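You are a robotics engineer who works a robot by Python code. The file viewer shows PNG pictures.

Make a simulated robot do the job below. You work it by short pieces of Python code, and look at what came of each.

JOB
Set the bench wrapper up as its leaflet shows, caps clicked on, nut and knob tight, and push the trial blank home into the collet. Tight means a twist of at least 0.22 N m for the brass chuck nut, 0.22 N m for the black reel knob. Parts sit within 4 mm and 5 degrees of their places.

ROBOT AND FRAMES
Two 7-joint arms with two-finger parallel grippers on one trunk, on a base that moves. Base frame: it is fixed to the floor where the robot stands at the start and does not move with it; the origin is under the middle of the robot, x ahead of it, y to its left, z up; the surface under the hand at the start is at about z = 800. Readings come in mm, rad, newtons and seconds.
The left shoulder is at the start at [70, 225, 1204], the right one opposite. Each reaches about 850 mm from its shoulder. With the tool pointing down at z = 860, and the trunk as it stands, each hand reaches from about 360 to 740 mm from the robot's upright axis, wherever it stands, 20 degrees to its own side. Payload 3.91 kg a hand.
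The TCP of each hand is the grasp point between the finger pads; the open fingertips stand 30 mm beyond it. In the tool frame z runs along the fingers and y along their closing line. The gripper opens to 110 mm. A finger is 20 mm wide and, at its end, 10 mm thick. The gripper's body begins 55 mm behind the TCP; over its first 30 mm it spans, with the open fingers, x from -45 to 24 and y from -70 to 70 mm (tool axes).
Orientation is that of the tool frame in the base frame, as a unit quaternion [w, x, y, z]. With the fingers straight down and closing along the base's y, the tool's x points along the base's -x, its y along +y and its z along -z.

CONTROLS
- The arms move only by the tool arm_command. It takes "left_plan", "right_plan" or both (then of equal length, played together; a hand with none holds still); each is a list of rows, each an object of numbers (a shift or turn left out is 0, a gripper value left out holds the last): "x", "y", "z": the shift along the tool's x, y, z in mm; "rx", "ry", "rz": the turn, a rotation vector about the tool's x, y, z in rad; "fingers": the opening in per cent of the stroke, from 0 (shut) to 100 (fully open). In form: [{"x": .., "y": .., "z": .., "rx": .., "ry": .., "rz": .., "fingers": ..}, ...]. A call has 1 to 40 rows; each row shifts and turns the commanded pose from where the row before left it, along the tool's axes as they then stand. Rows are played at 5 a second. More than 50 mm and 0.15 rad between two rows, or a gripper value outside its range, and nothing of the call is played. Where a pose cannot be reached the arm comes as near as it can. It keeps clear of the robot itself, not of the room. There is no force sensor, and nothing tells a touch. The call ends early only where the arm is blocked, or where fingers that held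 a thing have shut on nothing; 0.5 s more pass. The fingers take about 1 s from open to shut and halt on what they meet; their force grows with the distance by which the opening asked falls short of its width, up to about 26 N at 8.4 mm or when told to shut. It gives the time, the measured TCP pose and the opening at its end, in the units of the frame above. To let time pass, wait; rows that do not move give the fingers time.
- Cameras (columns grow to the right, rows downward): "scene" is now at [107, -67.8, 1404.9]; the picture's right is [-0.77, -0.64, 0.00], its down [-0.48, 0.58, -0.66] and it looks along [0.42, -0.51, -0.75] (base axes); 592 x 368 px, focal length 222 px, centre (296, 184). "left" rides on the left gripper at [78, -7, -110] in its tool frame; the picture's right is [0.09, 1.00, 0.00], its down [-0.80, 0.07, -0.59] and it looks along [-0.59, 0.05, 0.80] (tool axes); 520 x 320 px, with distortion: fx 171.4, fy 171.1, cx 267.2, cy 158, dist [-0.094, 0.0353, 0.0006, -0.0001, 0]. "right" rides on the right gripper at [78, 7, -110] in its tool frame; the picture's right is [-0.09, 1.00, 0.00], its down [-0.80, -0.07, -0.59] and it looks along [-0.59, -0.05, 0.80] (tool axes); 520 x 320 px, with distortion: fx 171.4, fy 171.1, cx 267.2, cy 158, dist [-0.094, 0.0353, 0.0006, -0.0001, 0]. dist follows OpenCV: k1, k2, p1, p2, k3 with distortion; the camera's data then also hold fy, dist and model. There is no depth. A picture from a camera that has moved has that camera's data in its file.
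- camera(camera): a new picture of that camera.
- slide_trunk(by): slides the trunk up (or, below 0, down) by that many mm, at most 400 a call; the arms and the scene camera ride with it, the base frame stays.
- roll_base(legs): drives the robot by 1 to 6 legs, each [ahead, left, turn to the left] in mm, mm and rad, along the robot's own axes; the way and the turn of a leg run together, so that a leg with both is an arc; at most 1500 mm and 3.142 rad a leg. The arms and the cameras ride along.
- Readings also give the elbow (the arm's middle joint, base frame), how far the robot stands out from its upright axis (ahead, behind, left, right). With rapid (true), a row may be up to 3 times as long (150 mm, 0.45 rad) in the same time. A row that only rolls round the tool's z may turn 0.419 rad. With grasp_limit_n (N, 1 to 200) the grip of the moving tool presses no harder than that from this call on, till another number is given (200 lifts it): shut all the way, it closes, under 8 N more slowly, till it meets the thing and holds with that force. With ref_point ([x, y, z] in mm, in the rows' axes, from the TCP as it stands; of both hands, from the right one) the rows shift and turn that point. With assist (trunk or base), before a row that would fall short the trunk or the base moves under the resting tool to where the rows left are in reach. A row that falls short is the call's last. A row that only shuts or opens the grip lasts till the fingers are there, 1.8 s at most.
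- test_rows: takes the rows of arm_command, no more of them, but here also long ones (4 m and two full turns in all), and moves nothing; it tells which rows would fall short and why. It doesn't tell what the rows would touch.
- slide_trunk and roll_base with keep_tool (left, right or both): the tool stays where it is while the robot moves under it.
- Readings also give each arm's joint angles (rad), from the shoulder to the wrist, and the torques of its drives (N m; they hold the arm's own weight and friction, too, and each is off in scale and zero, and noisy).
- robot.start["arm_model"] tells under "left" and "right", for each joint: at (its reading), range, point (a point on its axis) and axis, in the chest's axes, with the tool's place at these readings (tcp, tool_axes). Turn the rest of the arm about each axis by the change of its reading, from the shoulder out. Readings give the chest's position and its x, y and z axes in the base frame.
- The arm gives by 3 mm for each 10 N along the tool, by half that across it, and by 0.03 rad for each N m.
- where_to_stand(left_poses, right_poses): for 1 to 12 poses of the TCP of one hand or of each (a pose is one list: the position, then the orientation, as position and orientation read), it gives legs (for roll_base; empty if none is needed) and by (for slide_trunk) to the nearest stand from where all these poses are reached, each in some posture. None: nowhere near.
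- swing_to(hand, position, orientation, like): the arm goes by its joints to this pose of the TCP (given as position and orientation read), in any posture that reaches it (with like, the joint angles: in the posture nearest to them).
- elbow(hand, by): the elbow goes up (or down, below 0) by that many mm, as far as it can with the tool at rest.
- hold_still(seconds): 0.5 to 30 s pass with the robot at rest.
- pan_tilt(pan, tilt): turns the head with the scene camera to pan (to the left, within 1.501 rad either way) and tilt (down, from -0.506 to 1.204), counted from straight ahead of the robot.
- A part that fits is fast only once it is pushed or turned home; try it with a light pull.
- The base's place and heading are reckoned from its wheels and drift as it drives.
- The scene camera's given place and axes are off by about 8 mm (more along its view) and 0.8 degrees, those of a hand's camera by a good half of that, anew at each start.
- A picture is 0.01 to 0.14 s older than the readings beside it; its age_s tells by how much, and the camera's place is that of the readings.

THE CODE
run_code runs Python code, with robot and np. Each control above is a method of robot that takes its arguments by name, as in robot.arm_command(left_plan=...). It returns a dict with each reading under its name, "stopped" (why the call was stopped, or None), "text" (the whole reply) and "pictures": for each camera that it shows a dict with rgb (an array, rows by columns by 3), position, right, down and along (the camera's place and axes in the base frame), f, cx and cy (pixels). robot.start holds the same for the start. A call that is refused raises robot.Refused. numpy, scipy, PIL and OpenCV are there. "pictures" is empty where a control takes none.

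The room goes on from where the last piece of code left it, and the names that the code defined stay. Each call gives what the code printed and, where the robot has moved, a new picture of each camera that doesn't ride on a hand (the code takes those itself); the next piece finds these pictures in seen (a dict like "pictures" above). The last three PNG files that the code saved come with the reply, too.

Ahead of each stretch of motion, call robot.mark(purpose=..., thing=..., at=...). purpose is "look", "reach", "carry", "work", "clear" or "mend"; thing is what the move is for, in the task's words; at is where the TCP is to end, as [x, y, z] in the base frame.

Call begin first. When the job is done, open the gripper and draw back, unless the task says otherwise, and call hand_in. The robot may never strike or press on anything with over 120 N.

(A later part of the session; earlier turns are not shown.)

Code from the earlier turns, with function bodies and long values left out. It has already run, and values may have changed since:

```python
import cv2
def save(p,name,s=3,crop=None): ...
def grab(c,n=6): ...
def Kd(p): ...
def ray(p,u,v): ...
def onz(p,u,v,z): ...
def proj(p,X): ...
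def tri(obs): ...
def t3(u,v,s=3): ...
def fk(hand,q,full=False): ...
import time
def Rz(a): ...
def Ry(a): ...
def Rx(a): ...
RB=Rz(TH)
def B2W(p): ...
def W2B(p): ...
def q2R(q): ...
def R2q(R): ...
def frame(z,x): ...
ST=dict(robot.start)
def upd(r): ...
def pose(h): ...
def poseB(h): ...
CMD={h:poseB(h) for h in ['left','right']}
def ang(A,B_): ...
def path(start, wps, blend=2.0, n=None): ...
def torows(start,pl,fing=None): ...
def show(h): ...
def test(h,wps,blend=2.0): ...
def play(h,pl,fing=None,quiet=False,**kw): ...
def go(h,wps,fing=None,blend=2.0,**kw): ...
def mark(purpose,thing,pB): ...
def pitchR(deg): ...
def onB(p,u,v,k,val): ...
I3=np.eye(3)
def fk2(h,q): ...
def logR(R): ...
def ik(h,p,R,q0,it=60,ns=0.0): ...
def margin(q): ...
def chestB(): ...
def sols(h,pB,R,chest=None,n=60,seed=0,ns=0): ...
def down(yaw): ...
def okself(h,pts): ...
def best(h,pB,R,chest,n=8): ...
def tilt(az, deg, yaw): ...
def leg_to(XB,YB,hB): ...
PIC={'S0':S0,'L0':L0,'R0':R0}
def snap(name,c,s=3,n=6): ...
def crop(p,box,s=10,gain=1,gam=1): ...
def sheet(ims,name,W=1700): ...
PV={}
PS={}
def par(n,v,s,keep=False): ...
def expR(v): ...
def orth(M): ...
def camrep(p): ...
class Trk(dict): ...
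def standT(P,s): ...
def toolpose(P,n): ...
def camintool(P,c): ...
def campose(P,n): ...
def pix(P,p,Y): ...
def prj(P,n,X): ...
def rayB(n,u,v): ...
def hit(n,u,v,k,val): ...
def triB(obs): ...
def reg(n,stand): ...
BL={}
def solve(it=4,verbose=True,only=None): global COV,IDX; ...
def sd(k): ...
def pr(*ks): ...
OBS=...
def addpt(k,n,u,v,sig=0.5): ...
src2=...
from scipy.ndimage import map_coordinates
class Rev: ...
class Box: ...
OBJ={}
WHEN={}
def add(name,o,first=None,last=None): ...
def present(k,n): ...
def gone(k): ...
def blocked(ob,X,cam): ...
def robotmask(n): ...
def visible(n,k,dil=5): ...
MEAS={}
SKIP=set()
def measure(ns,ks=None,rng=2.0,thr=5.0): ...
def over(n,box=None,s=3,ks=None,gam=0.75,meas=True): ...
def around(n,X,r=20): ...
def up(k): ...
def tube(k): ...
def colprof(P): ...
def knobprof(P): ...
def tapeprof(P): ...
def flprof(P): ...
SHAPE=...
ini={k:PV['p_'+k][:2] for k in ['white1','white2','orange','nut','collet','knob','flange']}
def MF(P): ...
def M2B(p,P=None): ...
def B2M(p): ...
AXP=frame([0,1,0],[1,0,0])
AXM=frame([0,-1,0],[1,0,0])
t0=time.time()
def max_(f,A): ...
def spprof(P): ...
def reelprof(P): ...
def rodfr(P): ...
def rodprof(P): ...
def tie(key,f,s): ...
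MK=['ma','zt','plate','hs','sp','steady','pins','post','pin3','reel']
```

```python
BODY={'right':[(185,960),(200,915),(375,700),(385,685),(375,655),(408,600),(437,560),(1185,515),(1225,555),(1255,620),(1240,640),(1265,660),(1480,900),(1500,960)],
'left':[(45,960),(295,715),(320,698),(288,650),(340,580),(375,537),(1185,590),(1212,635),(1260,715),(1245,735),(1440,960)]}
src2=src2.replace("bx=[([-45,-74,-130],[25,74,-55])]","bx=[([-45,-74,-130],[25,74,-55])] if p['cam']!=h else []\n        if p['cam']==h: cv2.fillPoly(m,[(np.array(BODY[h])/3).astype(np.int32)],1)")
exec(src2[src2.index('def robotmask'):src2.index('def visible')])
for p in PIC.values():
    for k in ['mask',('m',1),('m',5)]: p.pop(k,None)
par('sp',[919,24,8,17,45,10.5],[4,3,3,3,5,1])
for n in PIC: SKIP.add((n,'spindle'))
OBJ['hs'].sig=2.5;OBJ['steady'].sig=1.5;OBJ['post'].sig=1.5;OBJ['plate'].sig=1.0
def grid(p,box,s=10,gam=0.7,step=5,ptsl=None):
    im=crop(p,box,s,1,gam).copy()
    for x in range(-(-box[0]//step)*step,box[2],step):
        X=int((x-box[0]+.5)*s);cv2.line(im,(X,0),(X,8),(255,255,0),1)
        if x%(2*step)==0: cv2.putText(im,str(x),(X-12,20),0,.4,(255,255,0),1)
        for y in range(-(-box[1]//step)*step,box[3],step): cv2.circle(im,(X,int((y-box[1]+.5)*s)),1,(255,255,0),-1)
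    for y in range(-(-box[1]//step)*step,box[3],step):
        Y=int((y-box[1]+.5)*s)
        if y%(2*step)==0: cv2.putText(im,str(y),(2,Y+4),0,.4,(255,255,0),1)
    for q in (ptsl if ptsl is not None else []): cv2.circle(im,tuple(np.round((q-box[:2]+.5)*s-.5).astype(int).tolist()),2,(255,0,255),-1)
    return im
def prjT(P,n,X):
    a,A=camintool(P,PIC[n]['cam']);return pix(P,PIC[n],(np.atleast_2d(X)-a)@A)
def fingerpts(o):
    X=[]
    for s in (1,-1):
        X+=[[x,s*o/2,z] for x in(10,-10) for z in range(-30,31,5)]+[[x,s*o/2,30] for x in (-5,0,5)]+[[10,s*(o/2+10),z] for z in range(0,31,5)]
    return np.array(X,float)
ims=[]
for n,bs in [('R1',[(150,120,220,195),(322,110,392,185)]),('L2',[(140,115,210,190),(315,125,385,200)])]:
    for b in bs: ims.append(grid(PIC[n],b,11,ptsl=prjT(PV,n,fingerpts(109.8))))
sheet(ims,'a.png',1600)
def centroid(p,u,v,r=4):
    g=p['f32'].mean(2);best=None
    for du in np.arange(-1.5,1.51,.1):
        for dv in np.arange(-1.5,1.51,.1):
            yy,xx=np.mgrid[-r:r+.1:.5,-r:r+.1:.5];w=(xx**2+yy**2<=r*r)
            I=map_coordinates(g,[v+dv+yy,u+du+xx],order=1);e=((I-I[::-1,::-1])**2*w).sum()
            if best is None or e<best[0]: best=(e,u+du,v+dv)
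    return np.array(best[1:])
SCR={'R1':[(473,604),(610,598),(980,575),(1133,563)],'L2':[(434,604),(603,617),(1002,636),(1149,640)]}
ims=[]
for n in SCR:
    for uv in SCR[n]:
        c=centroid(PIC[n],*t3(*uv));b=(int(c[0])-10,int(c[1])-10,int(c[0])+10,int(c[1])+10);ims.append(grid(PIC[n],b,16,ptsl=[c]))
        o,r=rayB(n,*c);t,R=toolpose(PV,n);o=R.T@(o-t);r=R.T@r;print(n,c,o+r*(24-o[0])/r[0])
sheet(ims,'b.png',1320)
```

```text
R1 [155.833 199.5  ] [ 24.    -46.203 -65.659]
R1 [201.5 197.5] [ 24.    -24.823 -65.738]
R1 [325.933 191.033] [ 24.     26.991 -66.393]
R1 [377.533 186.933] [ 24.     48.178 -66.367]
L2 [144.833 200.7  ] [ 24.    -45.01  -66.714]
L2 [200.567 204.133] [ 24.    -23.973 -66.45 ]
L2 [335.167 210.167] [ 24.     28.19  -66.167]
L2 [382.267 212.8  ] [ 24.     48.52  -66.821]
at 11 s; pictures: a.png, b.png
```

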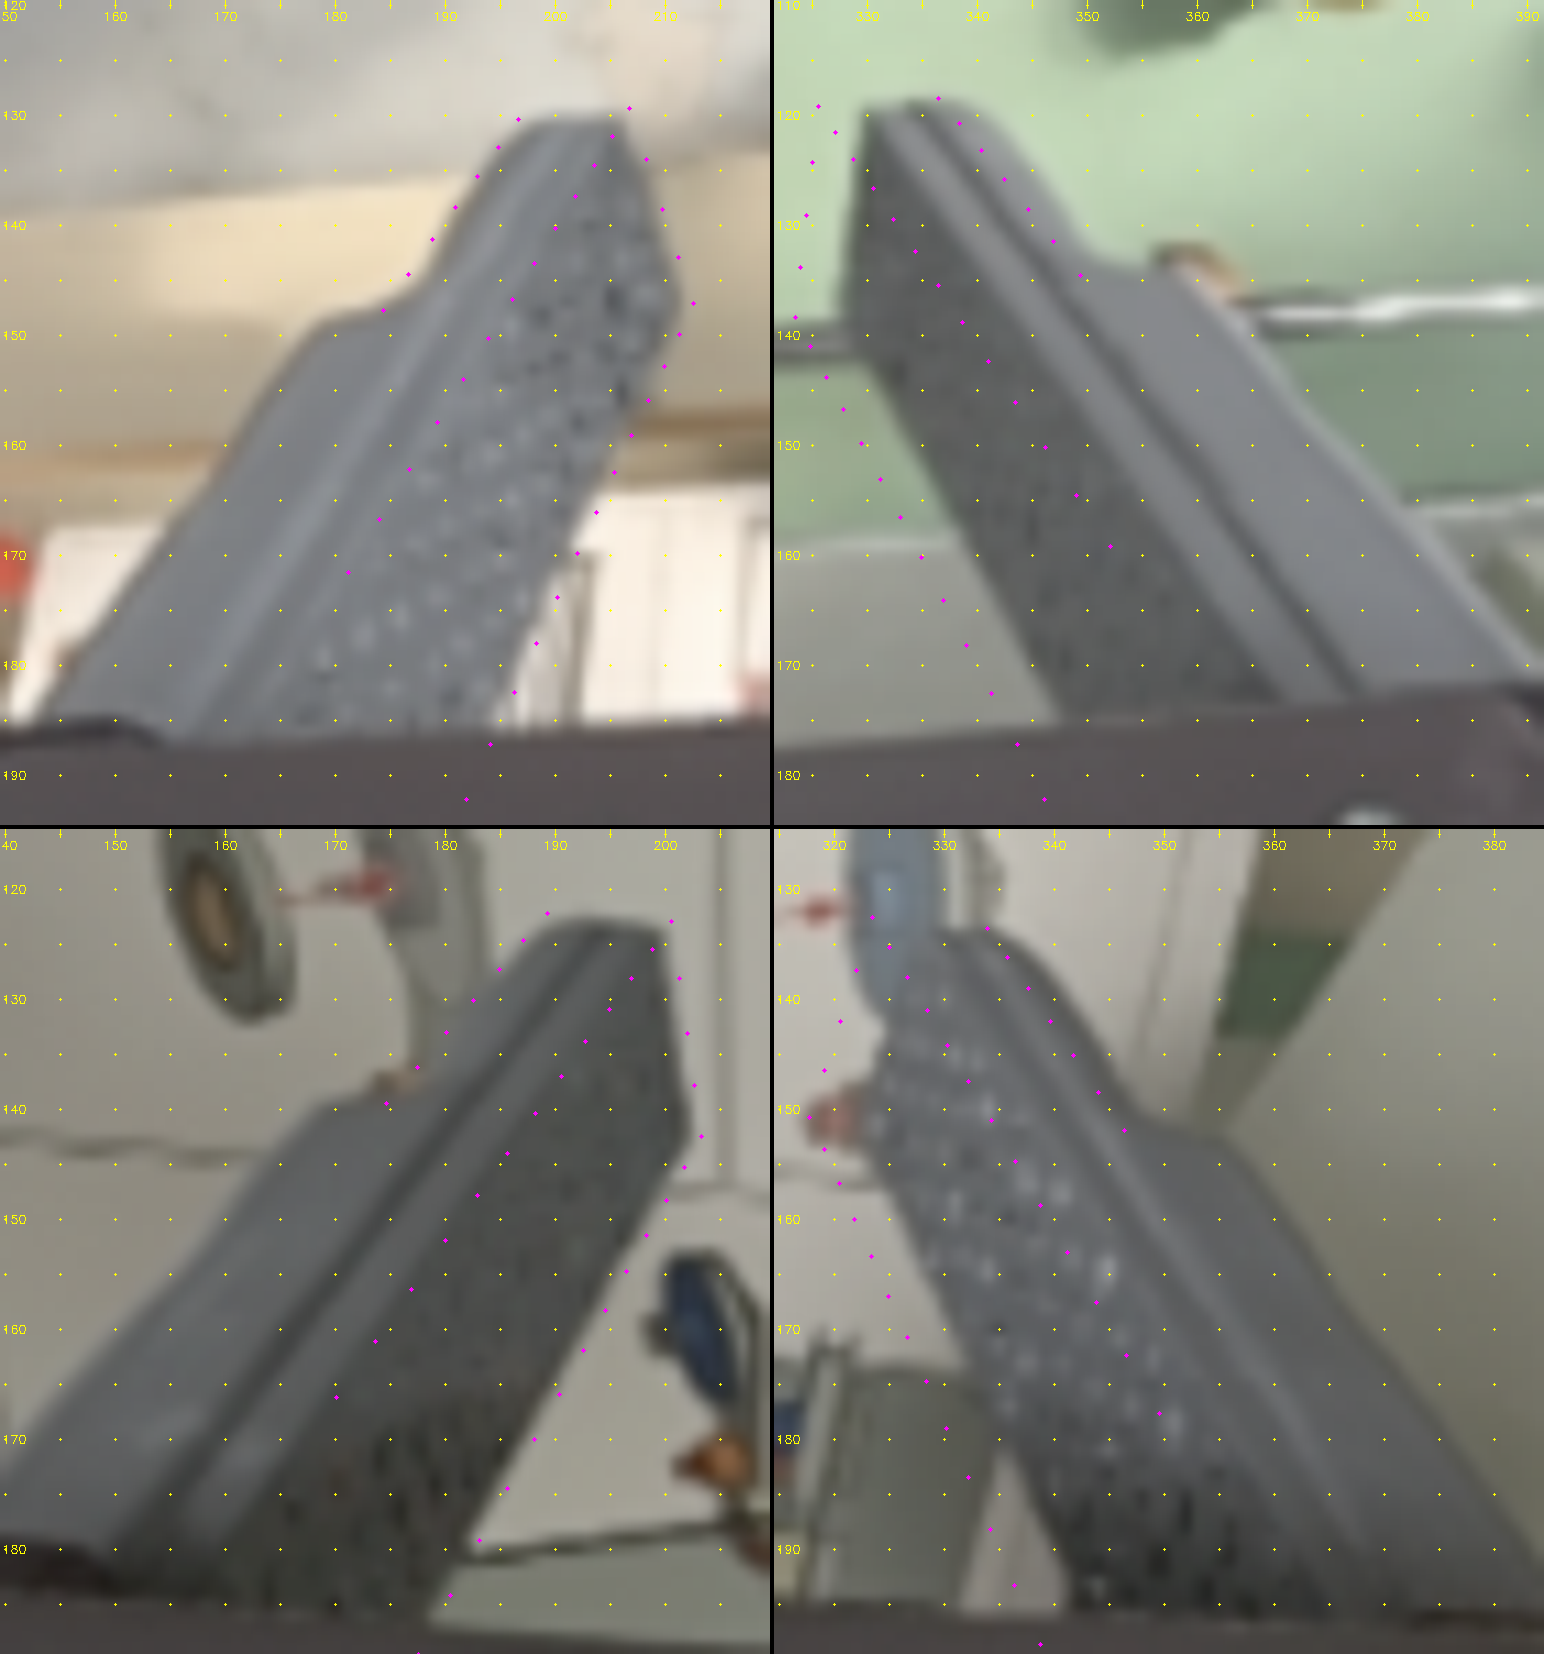

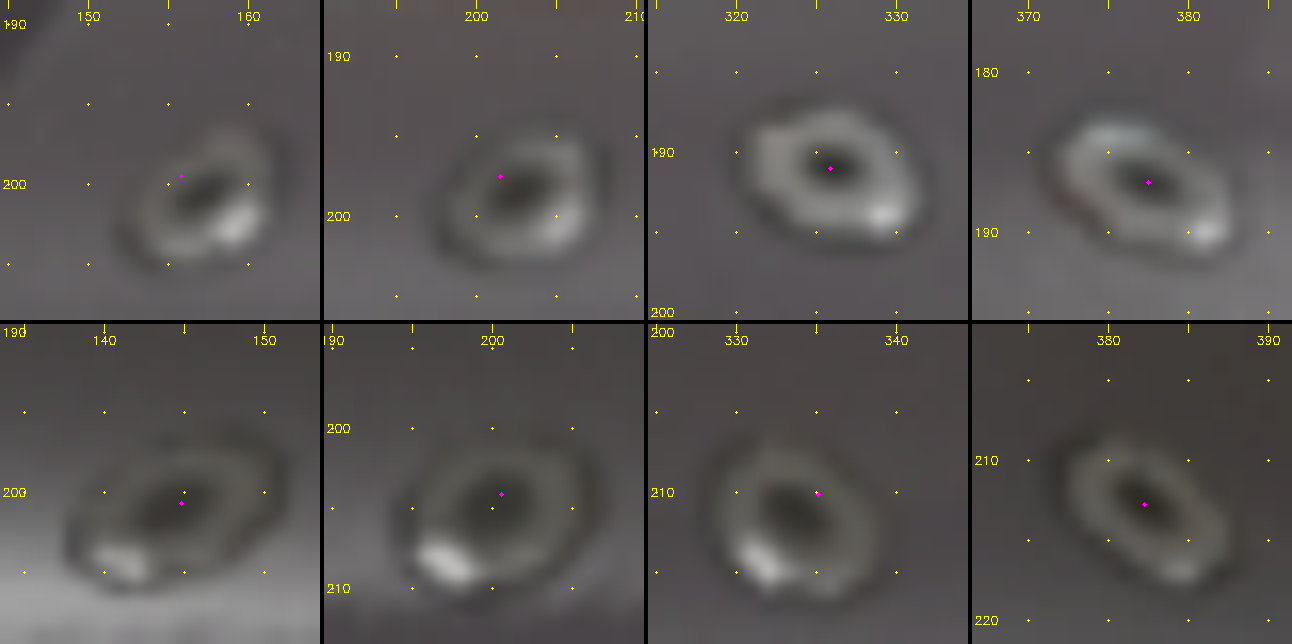

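```python
par('scr',[23,-66,26,47],[1.5,3,2,2]);par('pad',[10,1.2,30],[.5,1,.5])
for n,uv in {'R1':[(157.3,200.7),(202.8,198.5),(326.0,190.9),(377.4,186.7)],'L2':[(144.4,200.9),(200.3,204.9),(333.4,211.2),(382.0,212.5)]}.items():
    BL[(n,'scr')]=((lambda P,n=n,uv=np.array(uv):(prjT(P,n,[[P['scr'][0],y,P['scr'][1]] for y in(-P['scr'][3],-P['scr'][2],P['scr'][2],P['scr'][3])])-uv).ravel()),0.25,0.6)
def addfingers(n):
    o=PIC[n]['st'][PIC[n]['cam']+'_opening']/2;i=list(PIC).index(n)
    add('f+'+n,Box(lambda P:toolpose(P,n),lambda P:([-P['pad'][0],o+P['pad'][1],-25],[P['pad'][0],o+P['pad'][1]+5,P['pad'][2]]),['00*','*01','1*1'],sig=.4),i,i+1)
    add('f-'+n,Box(lambda P:toolpose(P,n),lambda P:([-P['pad'][0],-o-P['pad'][1]-5,-25],[P['pad'][0],-o-P['pad'][1],P['pad'][2]]),['01*','*11','1*1'],sig=.4),i,i+1)
solve(3)
src2=src2.replace("    ok[ok.copy()]=p[('m',dil)]","    if k[:2] not in('f+','f-'): ok[ok.copy()]=p[('m',dil)]").replace("o=st[h+'_opening']/2\n","o=st[h+'_opening']/2+1.2\n").replace("[11,s*(o+16),-8]","[11,s*(o+18),3]")
exec(src2[src2.index('def robotmask'):src2.index('MEAS={}')])
def remask():
    for p in PIC.values():
        for k in ['mask',('m',1),('m',5)]: p.pop(k,None)
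remask()
for n in ['R0','R1','L0','L1','L2']: addfingers(n)
for rg in (2,1.5,1.5):
    measure(list(PIC),rng=rg);solve(2)
pr(*MK,'he_left','he_right','he_scene','scr','pad','collet','collet_xy','nut','nut_xy','in_left','in_right')
print(BL[('R1','scr')][0](PV),BL[('L2','scr')][0](PV))
sheet([over('R1',(150,110,392,195),7),over('L2',(140,115,385,200),7)],'a.png')
```

```text
n 5518 median |r| 0.169 rms 0.403
n 5828 median |r| 0.177 rms 0.448
n 5812 median |r| 0.171 rms 0.38
n 5799 median |r| 0.173 rms 0.375
ma [ 684.5335 -323.8629   -0.0084] +- [1.7367 1.2174 0.0024]
zt [804.] +- [1.26]
plate [ -53.74  163.85 -520.23   77.98   10.1 ] +- [1.47 2.15 1.82 8.   1.33]
hs [ 41.12  74.46 971.2 ] +- [1.57 1.67 1.3 ]
sp [919.   24.    8.   17.   45.   10.5] +- [4. 3. 3. 3. 5. 1.]
steady [  49.7228 -423.0699   10.8545  922.0132] +- [1.261  1.7466 1.5523 2.1725]
pins [  26.5   902.33 -368.11    4.  ] +- [1.35 2.27 2.06 0.7 ]
post [ 116.86   31.63 -423.74   12.6  1071.06] +- [ 3.36  1.63  2.49  1.57 10.9 ]
pin3 [  99.14  921.06 -367.13] +- [4.43 3.69 3.39]
reel [ 117.17 1039.31 -414.94   65.39    3.     23.45   18.69 -358.74    3.  ] +- [3.16 2.   2.44 0.42 1.   0.25 0.42 2.8  0.7 ]
he_left [-0.9389  0.9184  3.626   0.0044  0.0104  0.0015] +- [0.6217 0.1614 1.0426 0.0018 0.0011 0.0007]
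he_right [-0.7278 -0.3301 -2.9242 -0.0022 -0.0028  0.0046] +- [0.6288 0.1785 1.0969 0.0018 0.0011 0.0008]
he_scene [ 4.482   1.8477  5.3786  0.0051 -0.0106  0.0073] +- [1.103  1.1356 1.7172 0.002  0.0015 0.0012]
scr [ 23.6  -65.83  25.71  46.94] +- [0.66 0.88 0.38 0.69]
pad [ 9.93  1.97 29.98] +- [0.12 0.44 0.45]
collet [46.42 10.4  14.04 10.08  5.81  3.69] +- [0.48 0.19 0.14 0.81 2.44 0.24]
collet_xy [ 399.77 -740.69] +- [0.94 0.74]
nut [26.21 23.49  6.23] +- [0.34 0.11 0.21]
nut_xy [ 417.21 -439.06] +- [0.86 0.52]
in_left [-0.4478 -0.0938 -0.0006] +- [0.2036 0.2799 0.0012]
in_right [-0.1834 -0.013  -0.    ] +- [0.2023 0.2614 0.0012]
[-0.054 -0.096  0.019 -0.011  0.017 -0.037  0.013  0.118] [-0.002 -0.109  0.01  -0.096  0.     0.114 -0.066  0.135]
at 11 s; pictures: a.png
```

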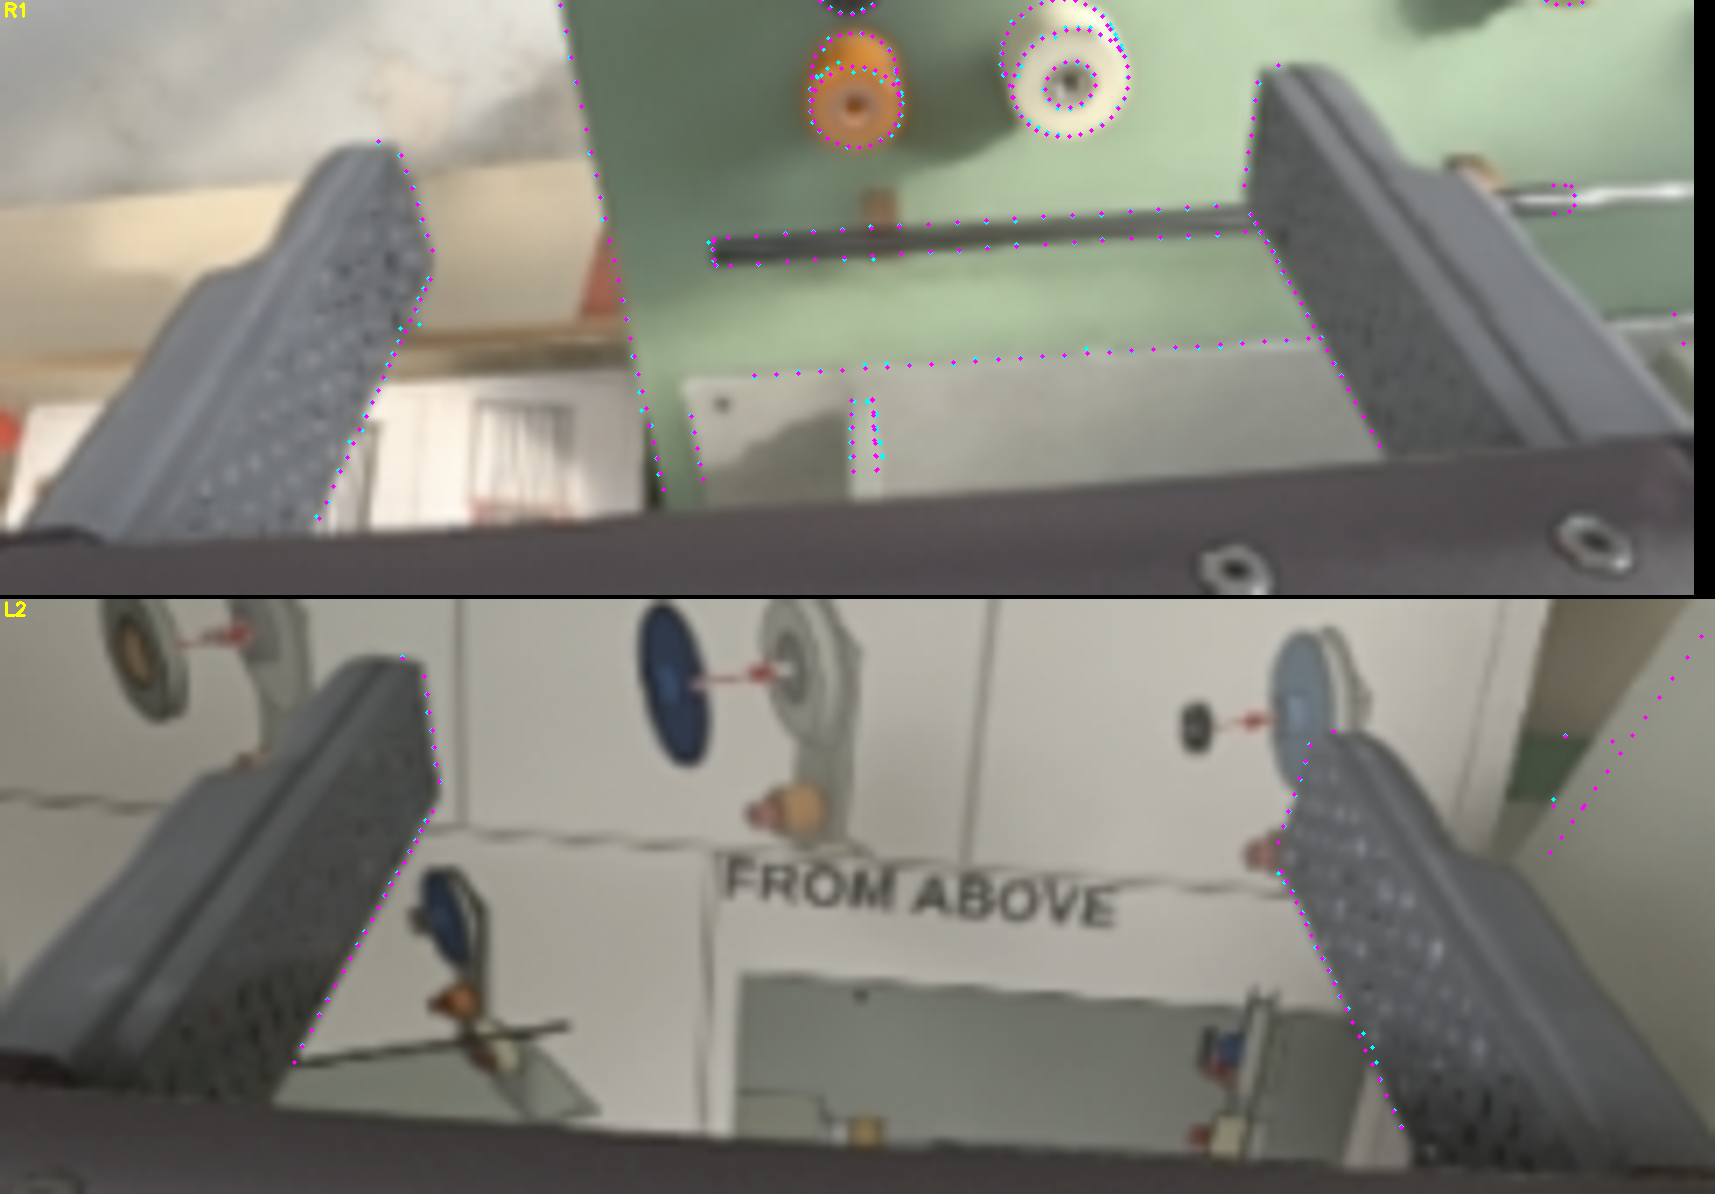

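```python
STAND='A';CNT={'scene':3,'left':3,'right':3}
def look(c,s=0):
    n=c[0].upper()+str(CNT[c]);CNT[c]+=1;snap(n,c,s);reg(n,STAND)
    if c!='scene': addfingers(n)
    for f in HOOKS: f(n)
    return n
HOOKS=[]
def safe(h,w,fing=None,blend=2.0,**kw):
    pl=path(CMD[h],w,blend);r=robot.test_rows(**{h+'_plan':torows(CMD[h],pl)[:40]})
    if 'every row is in reach' not in r['text']: print('NOT RUN',len(pl),r['text']);return None
    return play(h,pl,fing,**kw)
cx,cy=PV['collet_xy']
mark('reach','collet',[cx,cy,871.5])
r=safe('right',[([cx,cy,925],down(np.pi/2))],fing=46)
if r:
    n=look('right');m=look('scene')
    sheet([over(n,None,3)],'a.png')
    for rg in (3,2,1.5): measure([n,m],rng=rg);solve(2)
    pr('he_right','n_'+n,'collet','collet_xy','zt','pad');print(PIC[n]['tool_cam'][0],PIC[n]['tool_read'][0],toolpose(PV,n)[0])
    sheet([over(n,(170,40,370,190),8)],'b.png')
```

```text
right t 14.7 B [ 399.1 -740.8  926.2] err [-0.7 -0.1  1.2] rot err [ 0.006 -0.002 -0.002] open 45.7 
  q [-0.211, 2.154, -0.22, 2.11, -0.887, 0.267, 0.637] tau [8.39, 10.8, 5.1, -2.14, -0.08, -0.01, -0.1] chest [-56.5, -324.0, 1204.4]
n 7171 median |r| 0.188 rms 0.495
n 7199 median |r| 0.179 rms 0.409
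n 7200 median |r| 0.178 rms 0.394
he_right [-2.3542 -0.4374 -0.1194 -0.0034 -0.003   0.0049] +- [0.2431 0.1486 0.5275 0.0016 0.001  0.0008]
n_R3 [-0.2746  0.0294  0.3917  0.0007 -0.0004 -0.0008] +- [0.4875 0.5339 0.4885 0.0013 0.0012 0.0012]
collet [46.33 10.41 14.12  9.89  6.19  3.72] +- [0.35 0.13 0.09 0.69 2.36 0.18]
collet_xy [ 402.21 -740.57] +- [0.5  0.48]
zt [801.22] +- [0.77]
pad [ 9.69  0.68 29.54] +- [0.07 0.09 0.42]
[ 399.482 -740.245  926.7  ] [ 399.09  -740.821  926.2  ] [ 399.011 -740.504  926.842]
at 15 s; pictures: scene, a.png, b.png
```

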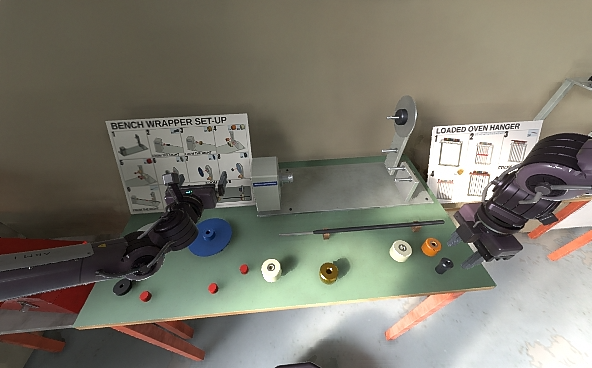

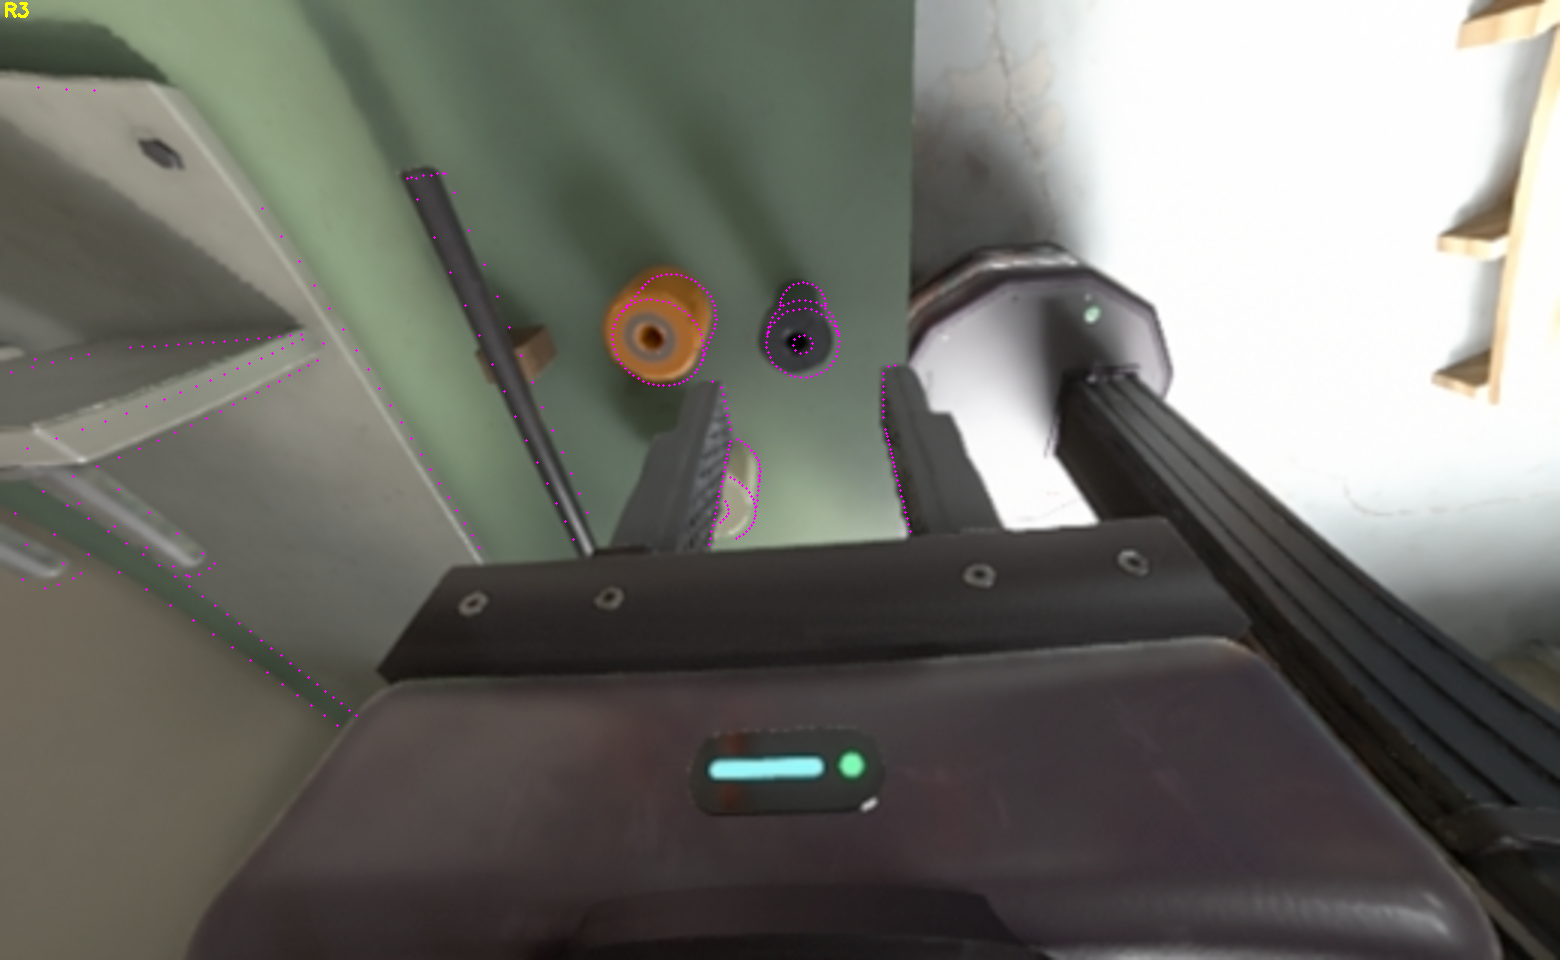

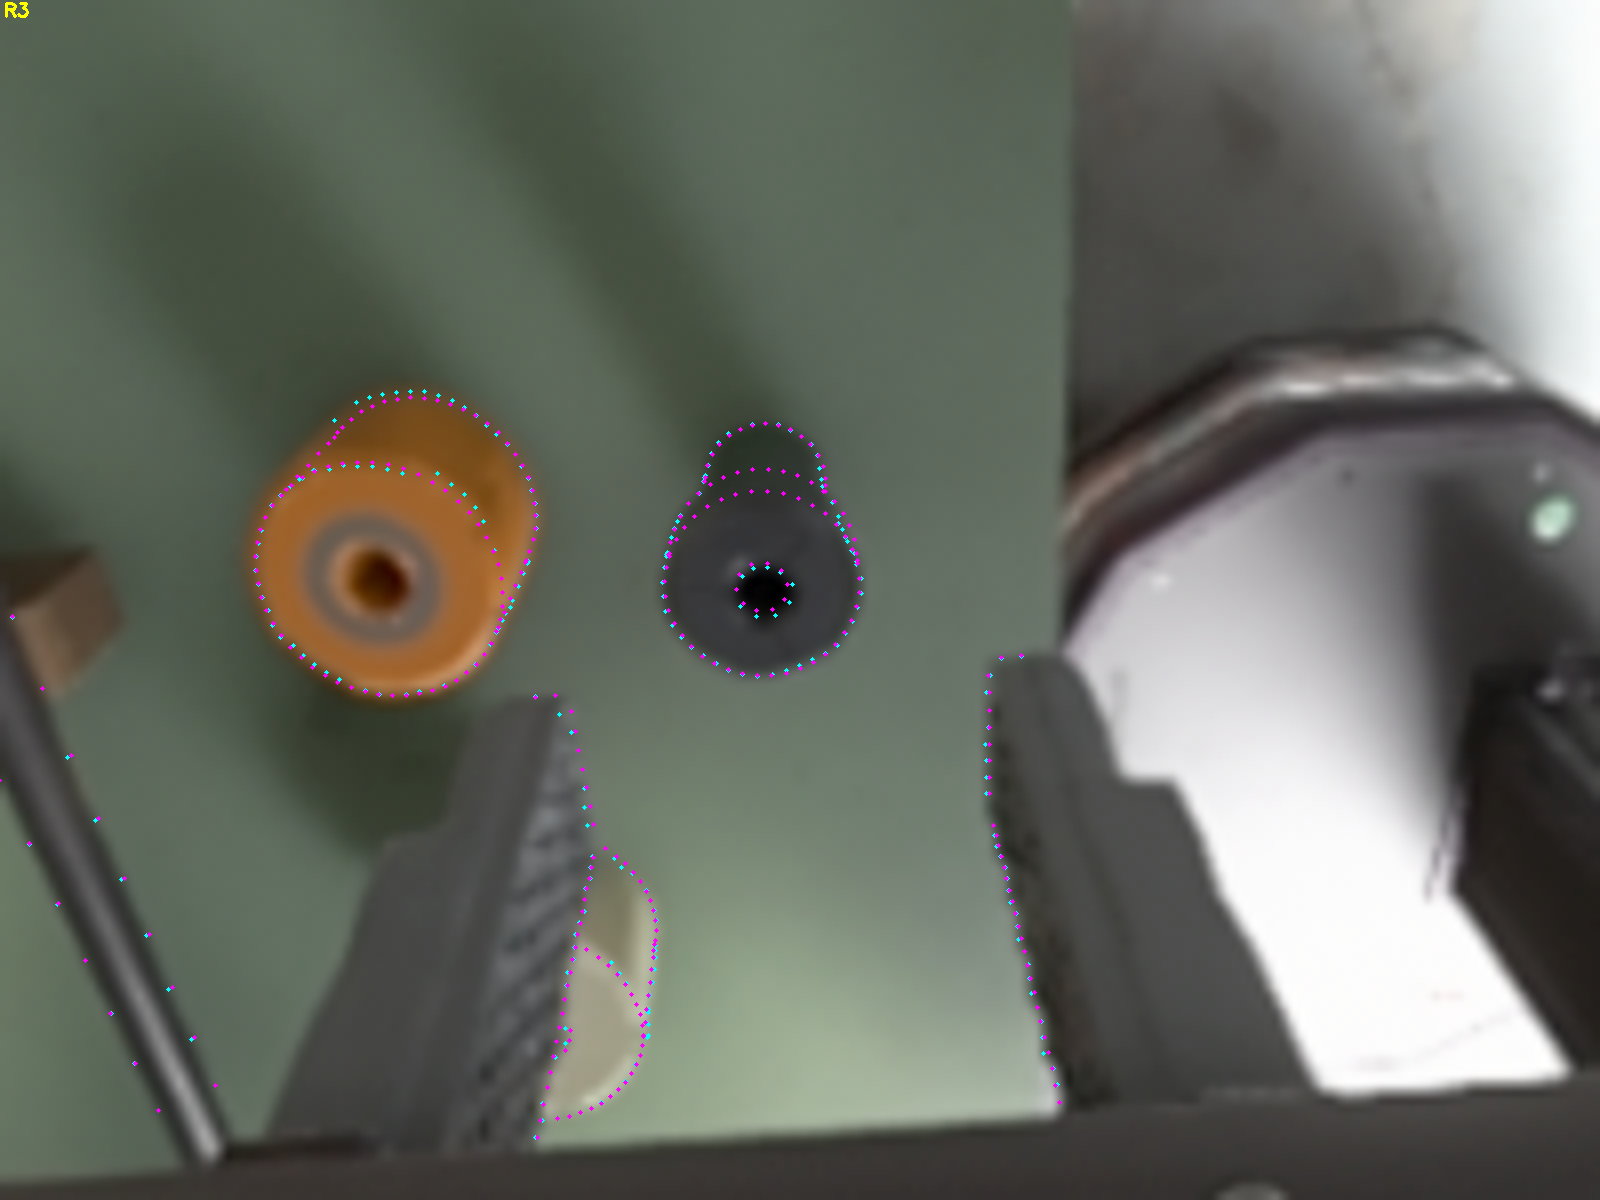

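```python
def addfingers(n):
    o0=PIC[n]['st'][PIC[n]['cam']+'_opening']/2;i=list(PIC).index(n);par('o_'+n,0,0.2)
    o=lambda P:o0+P['pad'][1]+P['o_'+n][0]
    add('f+'+n,Box(lambda P:toolpose(P,n),lambda P:([-P['pad'][0],o(P),-25],[P['pad'][0],o(P)+5,P['pad'][2]]),['00*','*01','1*1'],sig=.5),i,i+1)
    add('f-'+n,Box(lambda P:toolpose(P,n),lambda P:([-P['pad'][0],-o(P)-5,-25],[P['pad'][0],-o(P),P['pad'][2]]),['01*','*11','1*1'],sig=.5),i,i+1)
for n_ in PIC:
    if n_[0]!='S': addfingers(n_)
par('rodsh',[3,95,6,498,6],[1,8,1,8,1])
def rodprof(P): a,l,b,L,b2=P['rodsh'];return [(0,0),(0,a),(l,a),(l,b),(L,b2),(L,0)]
OBJ['rod'].prof=rodprof
tie('rodtip',lambda P:P['rod'][:3]-P['p_rodtip'],1.0)
for rg in (2,1.5): measure(list(PIC),rng=rg);solve(2)
pr('he_right','collet','collet_xy','zt','pad','rodsh','rod')
def err(n):
    h=PIC[n]['cam'];t,R=toolpose(PV,n);c=PIC[n]['cmd'][h];return t-c[0],R@c[1].T
def corr(n,p,R):
    e,E=err(n);return np.array(p,float)-e,E.T@R
print(err('R3')[0],logR(err('R3')[1]))
tp=np.r_[PV['collet_xy'],PV['zt'][0]+PV['collet'][0]-9+30]
g=corr('R3',tp,down(np.pi/2));print(g[0])
def grip(h,w,fing,blend=1.5,**kw):
    pl=path(CMD[h],w,blend);pl.append(pl[-1]);return play(h,pl,{len(pl)-1:fing},**kw)
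grip('right',[(*g,18)],0)
def hold(k,h,pB=None,RBm=None,sig=(3,3,3,.05,.05)):
    # part k now rides in hand h
    o,R=OBJ[k].fr(PV) if pB is None else (pB,RBm);gone(k);t,Rt=poseB(h);a,A=standT(PV,STAND);t=a+A@t;Rt=A@Rt
    HELD[h]=dict(k=k);regrasp(h,Rt.T@(o-t),Rt.T@R,sig)
def regrasp(h,o=None,R=None,sig=(2,2,2,.05,.05)):
    H=HELD[h]
    if o is None: o,R=inhand(h)
    g='g_%s%d'%(H['k'],len(PIC));par(g,np.r_[o,0,0],sig);H['g']=g;H['R']=R
def inhand(h): H=HELD[h];g=PV[H['g']];return g[:3].copy(),H['R']@expR([g[3],g[4],0])
HELD={}
def hook(n):
    h=PIC[n]['cam']
    if h in HELD:
        H=dict(HELD[h]);i=list(PIC).index(n);PS['o_'+n][:]=1.0
        def fr(P): t,R=toolpose(P,n);g=P[H['g']];return t+R@g[:3],R@H['R']@expR([g[3],g[4],0])
        add('h_'+n,Rev(fr,*SHAPE[H['k']]),i,i+1)
HOOKS.append(hook)
hold('collet','right');n=look('right')
for rg in (2,1.5): measure([n],rng=rg);solve(2)
pr(HELD['right']['g'],'o_'+n,'collet','he_right');print(err(n)[0],logR(err(n)[1]))
sheet([over(n,(200,70,330,190),7),crop(PIC[n],(200,70,330,190),7,1,.5)],'b.png',1900)
```

```text
n 7285 median |r| 0.184 rms 0.467
n 7234 median |r| 0.181 rms 0.391
he_right [-1.7761 -0.3835 -0.87   -0.0037 -0.0027  0.0048] +- [0.4281 0.1593 0.7328 0.0016 0.001  0.0008]
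collet [46.14 10.45 14.15  9.87  6.71  3.71] +- [0.35 0.13 0.09 0.67 2.28 0.18]
collet_xy [ 401.97 -740.86] +- [0.53 0.52]
zt [801.73] +- [0.86]
pad [ 9.72  1.01 29.75] +- [0.1  0.25 0.44]
rodsh [  3.    98.24   6.3  499.23   6.24] +- [1.   1.25 0.17 1.3  0.12]
rod [ 537.79 -314.74  831.45   -0.01    0.  ] +- [0.8  1.22 1.21 0.   0.  ]
[-0.976  0.291  1.762] [ 0.004 -0.001 -0.003]
[ 402.942 -741.152  867.113]
right t 17.1 B [ 402.7 -740.3  867.9] err [-0.2  0.9  0.8] rot err [0.    0.007 0.002] open 27.9 
  q [-0.485, 2.087, -0.101, 2.032, -0.817, 0.148, 0.62] tau [9.75, 9.67, 5.31, -0.97, 0.12, 0.02, -0.07] chest [-56.5, -324.1, 1204.4]
n 7549 median |r| 0.186 rms 0.404
n 7534 median |r| 0.183 rms 0.394
g_collet10 [-0.01 -0.3  66.16 -0.   -0.  ] +- [0.53 0.17 1.06 0.01 0.01]
o_R4 [-0.24] +- [0.19]
collet [46.09 10.44 14.14  9.99  6.85  3.74] +- [0.32 0.11 0.09 0.53 2.23 0.14]
he_right [-1.8134 -0.4185 -0.6405 -0.0043 -0.0028  0.0049] +- [0.4062 0.1513 0.682  0.0015 0.001  0.0008]
[-0.261  1.526  0.755] [0.002 0.006 0.002]
at 17 s; pictures: scene, b.png
```

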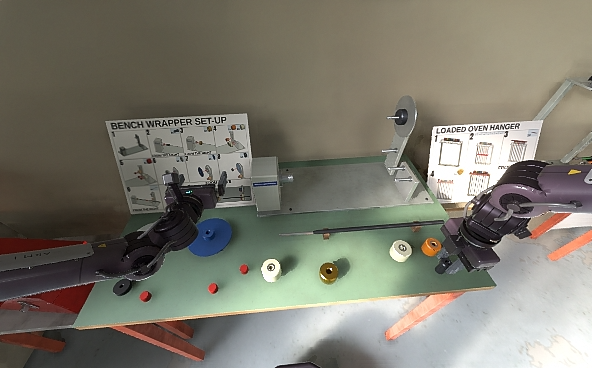

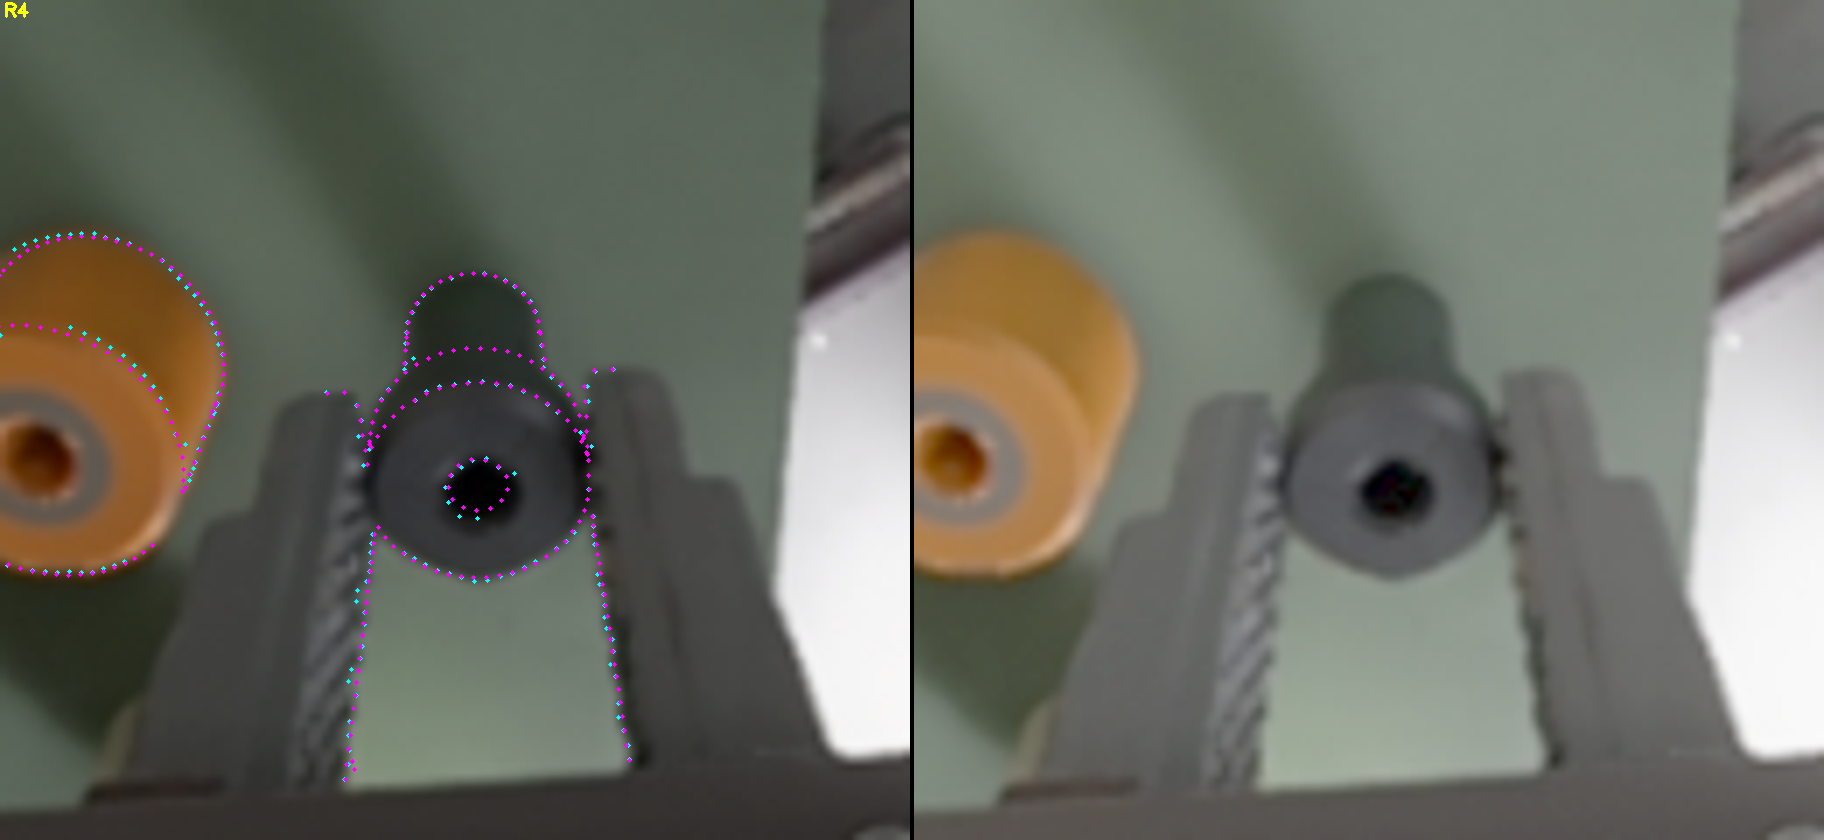

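```python
m=look('scene')
def joints(h,st=None):
    st=st or ST;c=W2B(st['chest position']);C=RB.T@np.array(st['chest axes']).T;p,R,js,ax=fk2(h,np.array(st[h+'_joint angles']));return C@p+c,C@R,js@C.T+c,ax@C.T
def circ(c,a,r,n=30):
    F=frame(a,[.3,.5,.8]);t=np.linspace(0,2*np.pi,n,endpoint=False);return c+r*(np.outer(np.cos(t),F[:,0])+np.outer(np.sin(t),F[:,1]))
def armpts(h,p,R,js,ax):
    X=[circ(js[5]+ax[5]*s,ax[5],40) for s in(-40,0,40)]+[circ(js[4]+ax[4]*s,ax[4],42) for s in(-42,0,42)]+[circ(p-R[:,2]*d,R[:,2],38) for d in(110,135,160)]
    X+=[circ(js[3]*(1-u)+js[4]*u,js[4]-js[3],48,16) for u in np.linspace(0,.85,7)]
    a,A=camintool(PV,h);X.append((a+np.array([[x,y,z] for x in(-22,22) for y in(-22,22) for z in(-26,0)])@A.T)@R.T+p)
    X.append(np.array([[x,y,z] for x in(-45,24) for y in(-70,0,70) for z in(-55,-105)])@R.T+p)
    return np.concatenate(X)
ims=[]
for h,b in [('left',(110,160,235,290)),('right',(430,125,592,275))]:
    J=joints(h);print(J[0]-poseB(h)[0],logR(J[1]@poseB(h)[1].T));ims.append(grid(PIC[m],b,6,0.45,1000,ptsl=prj(PV,m,armpts(h,*J))))
ims.append(grid(PIC['S1'],(215,0,380,245),4,0.5,1000,ptsl=prj(PV,'S1',armpts('left',*joints('left',PIC['S1']['st']))[[*range(90),*range(180,270),*range(-20,0)]])))
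a_,A_=standT(PV,'0');ims.append(grid(PIC['S0'],(310,0,460,145),6,0.5,1000,ptsl=prj(PV,'S0',armpts('right',*joints('right',PIC['S0']['st']))[[*range(90),*range(180,270),*range(-20,0)]]@A_.T+a_)))
sheet(ims,'a.png',1800)
```

```text
[-1.503  2.488  1.878] [-0.002 -0.002  0.002]
[-1.969  0.875  1.979] [-0.001 -0.005  0.001]
at 17 s; pictures: a.png
```

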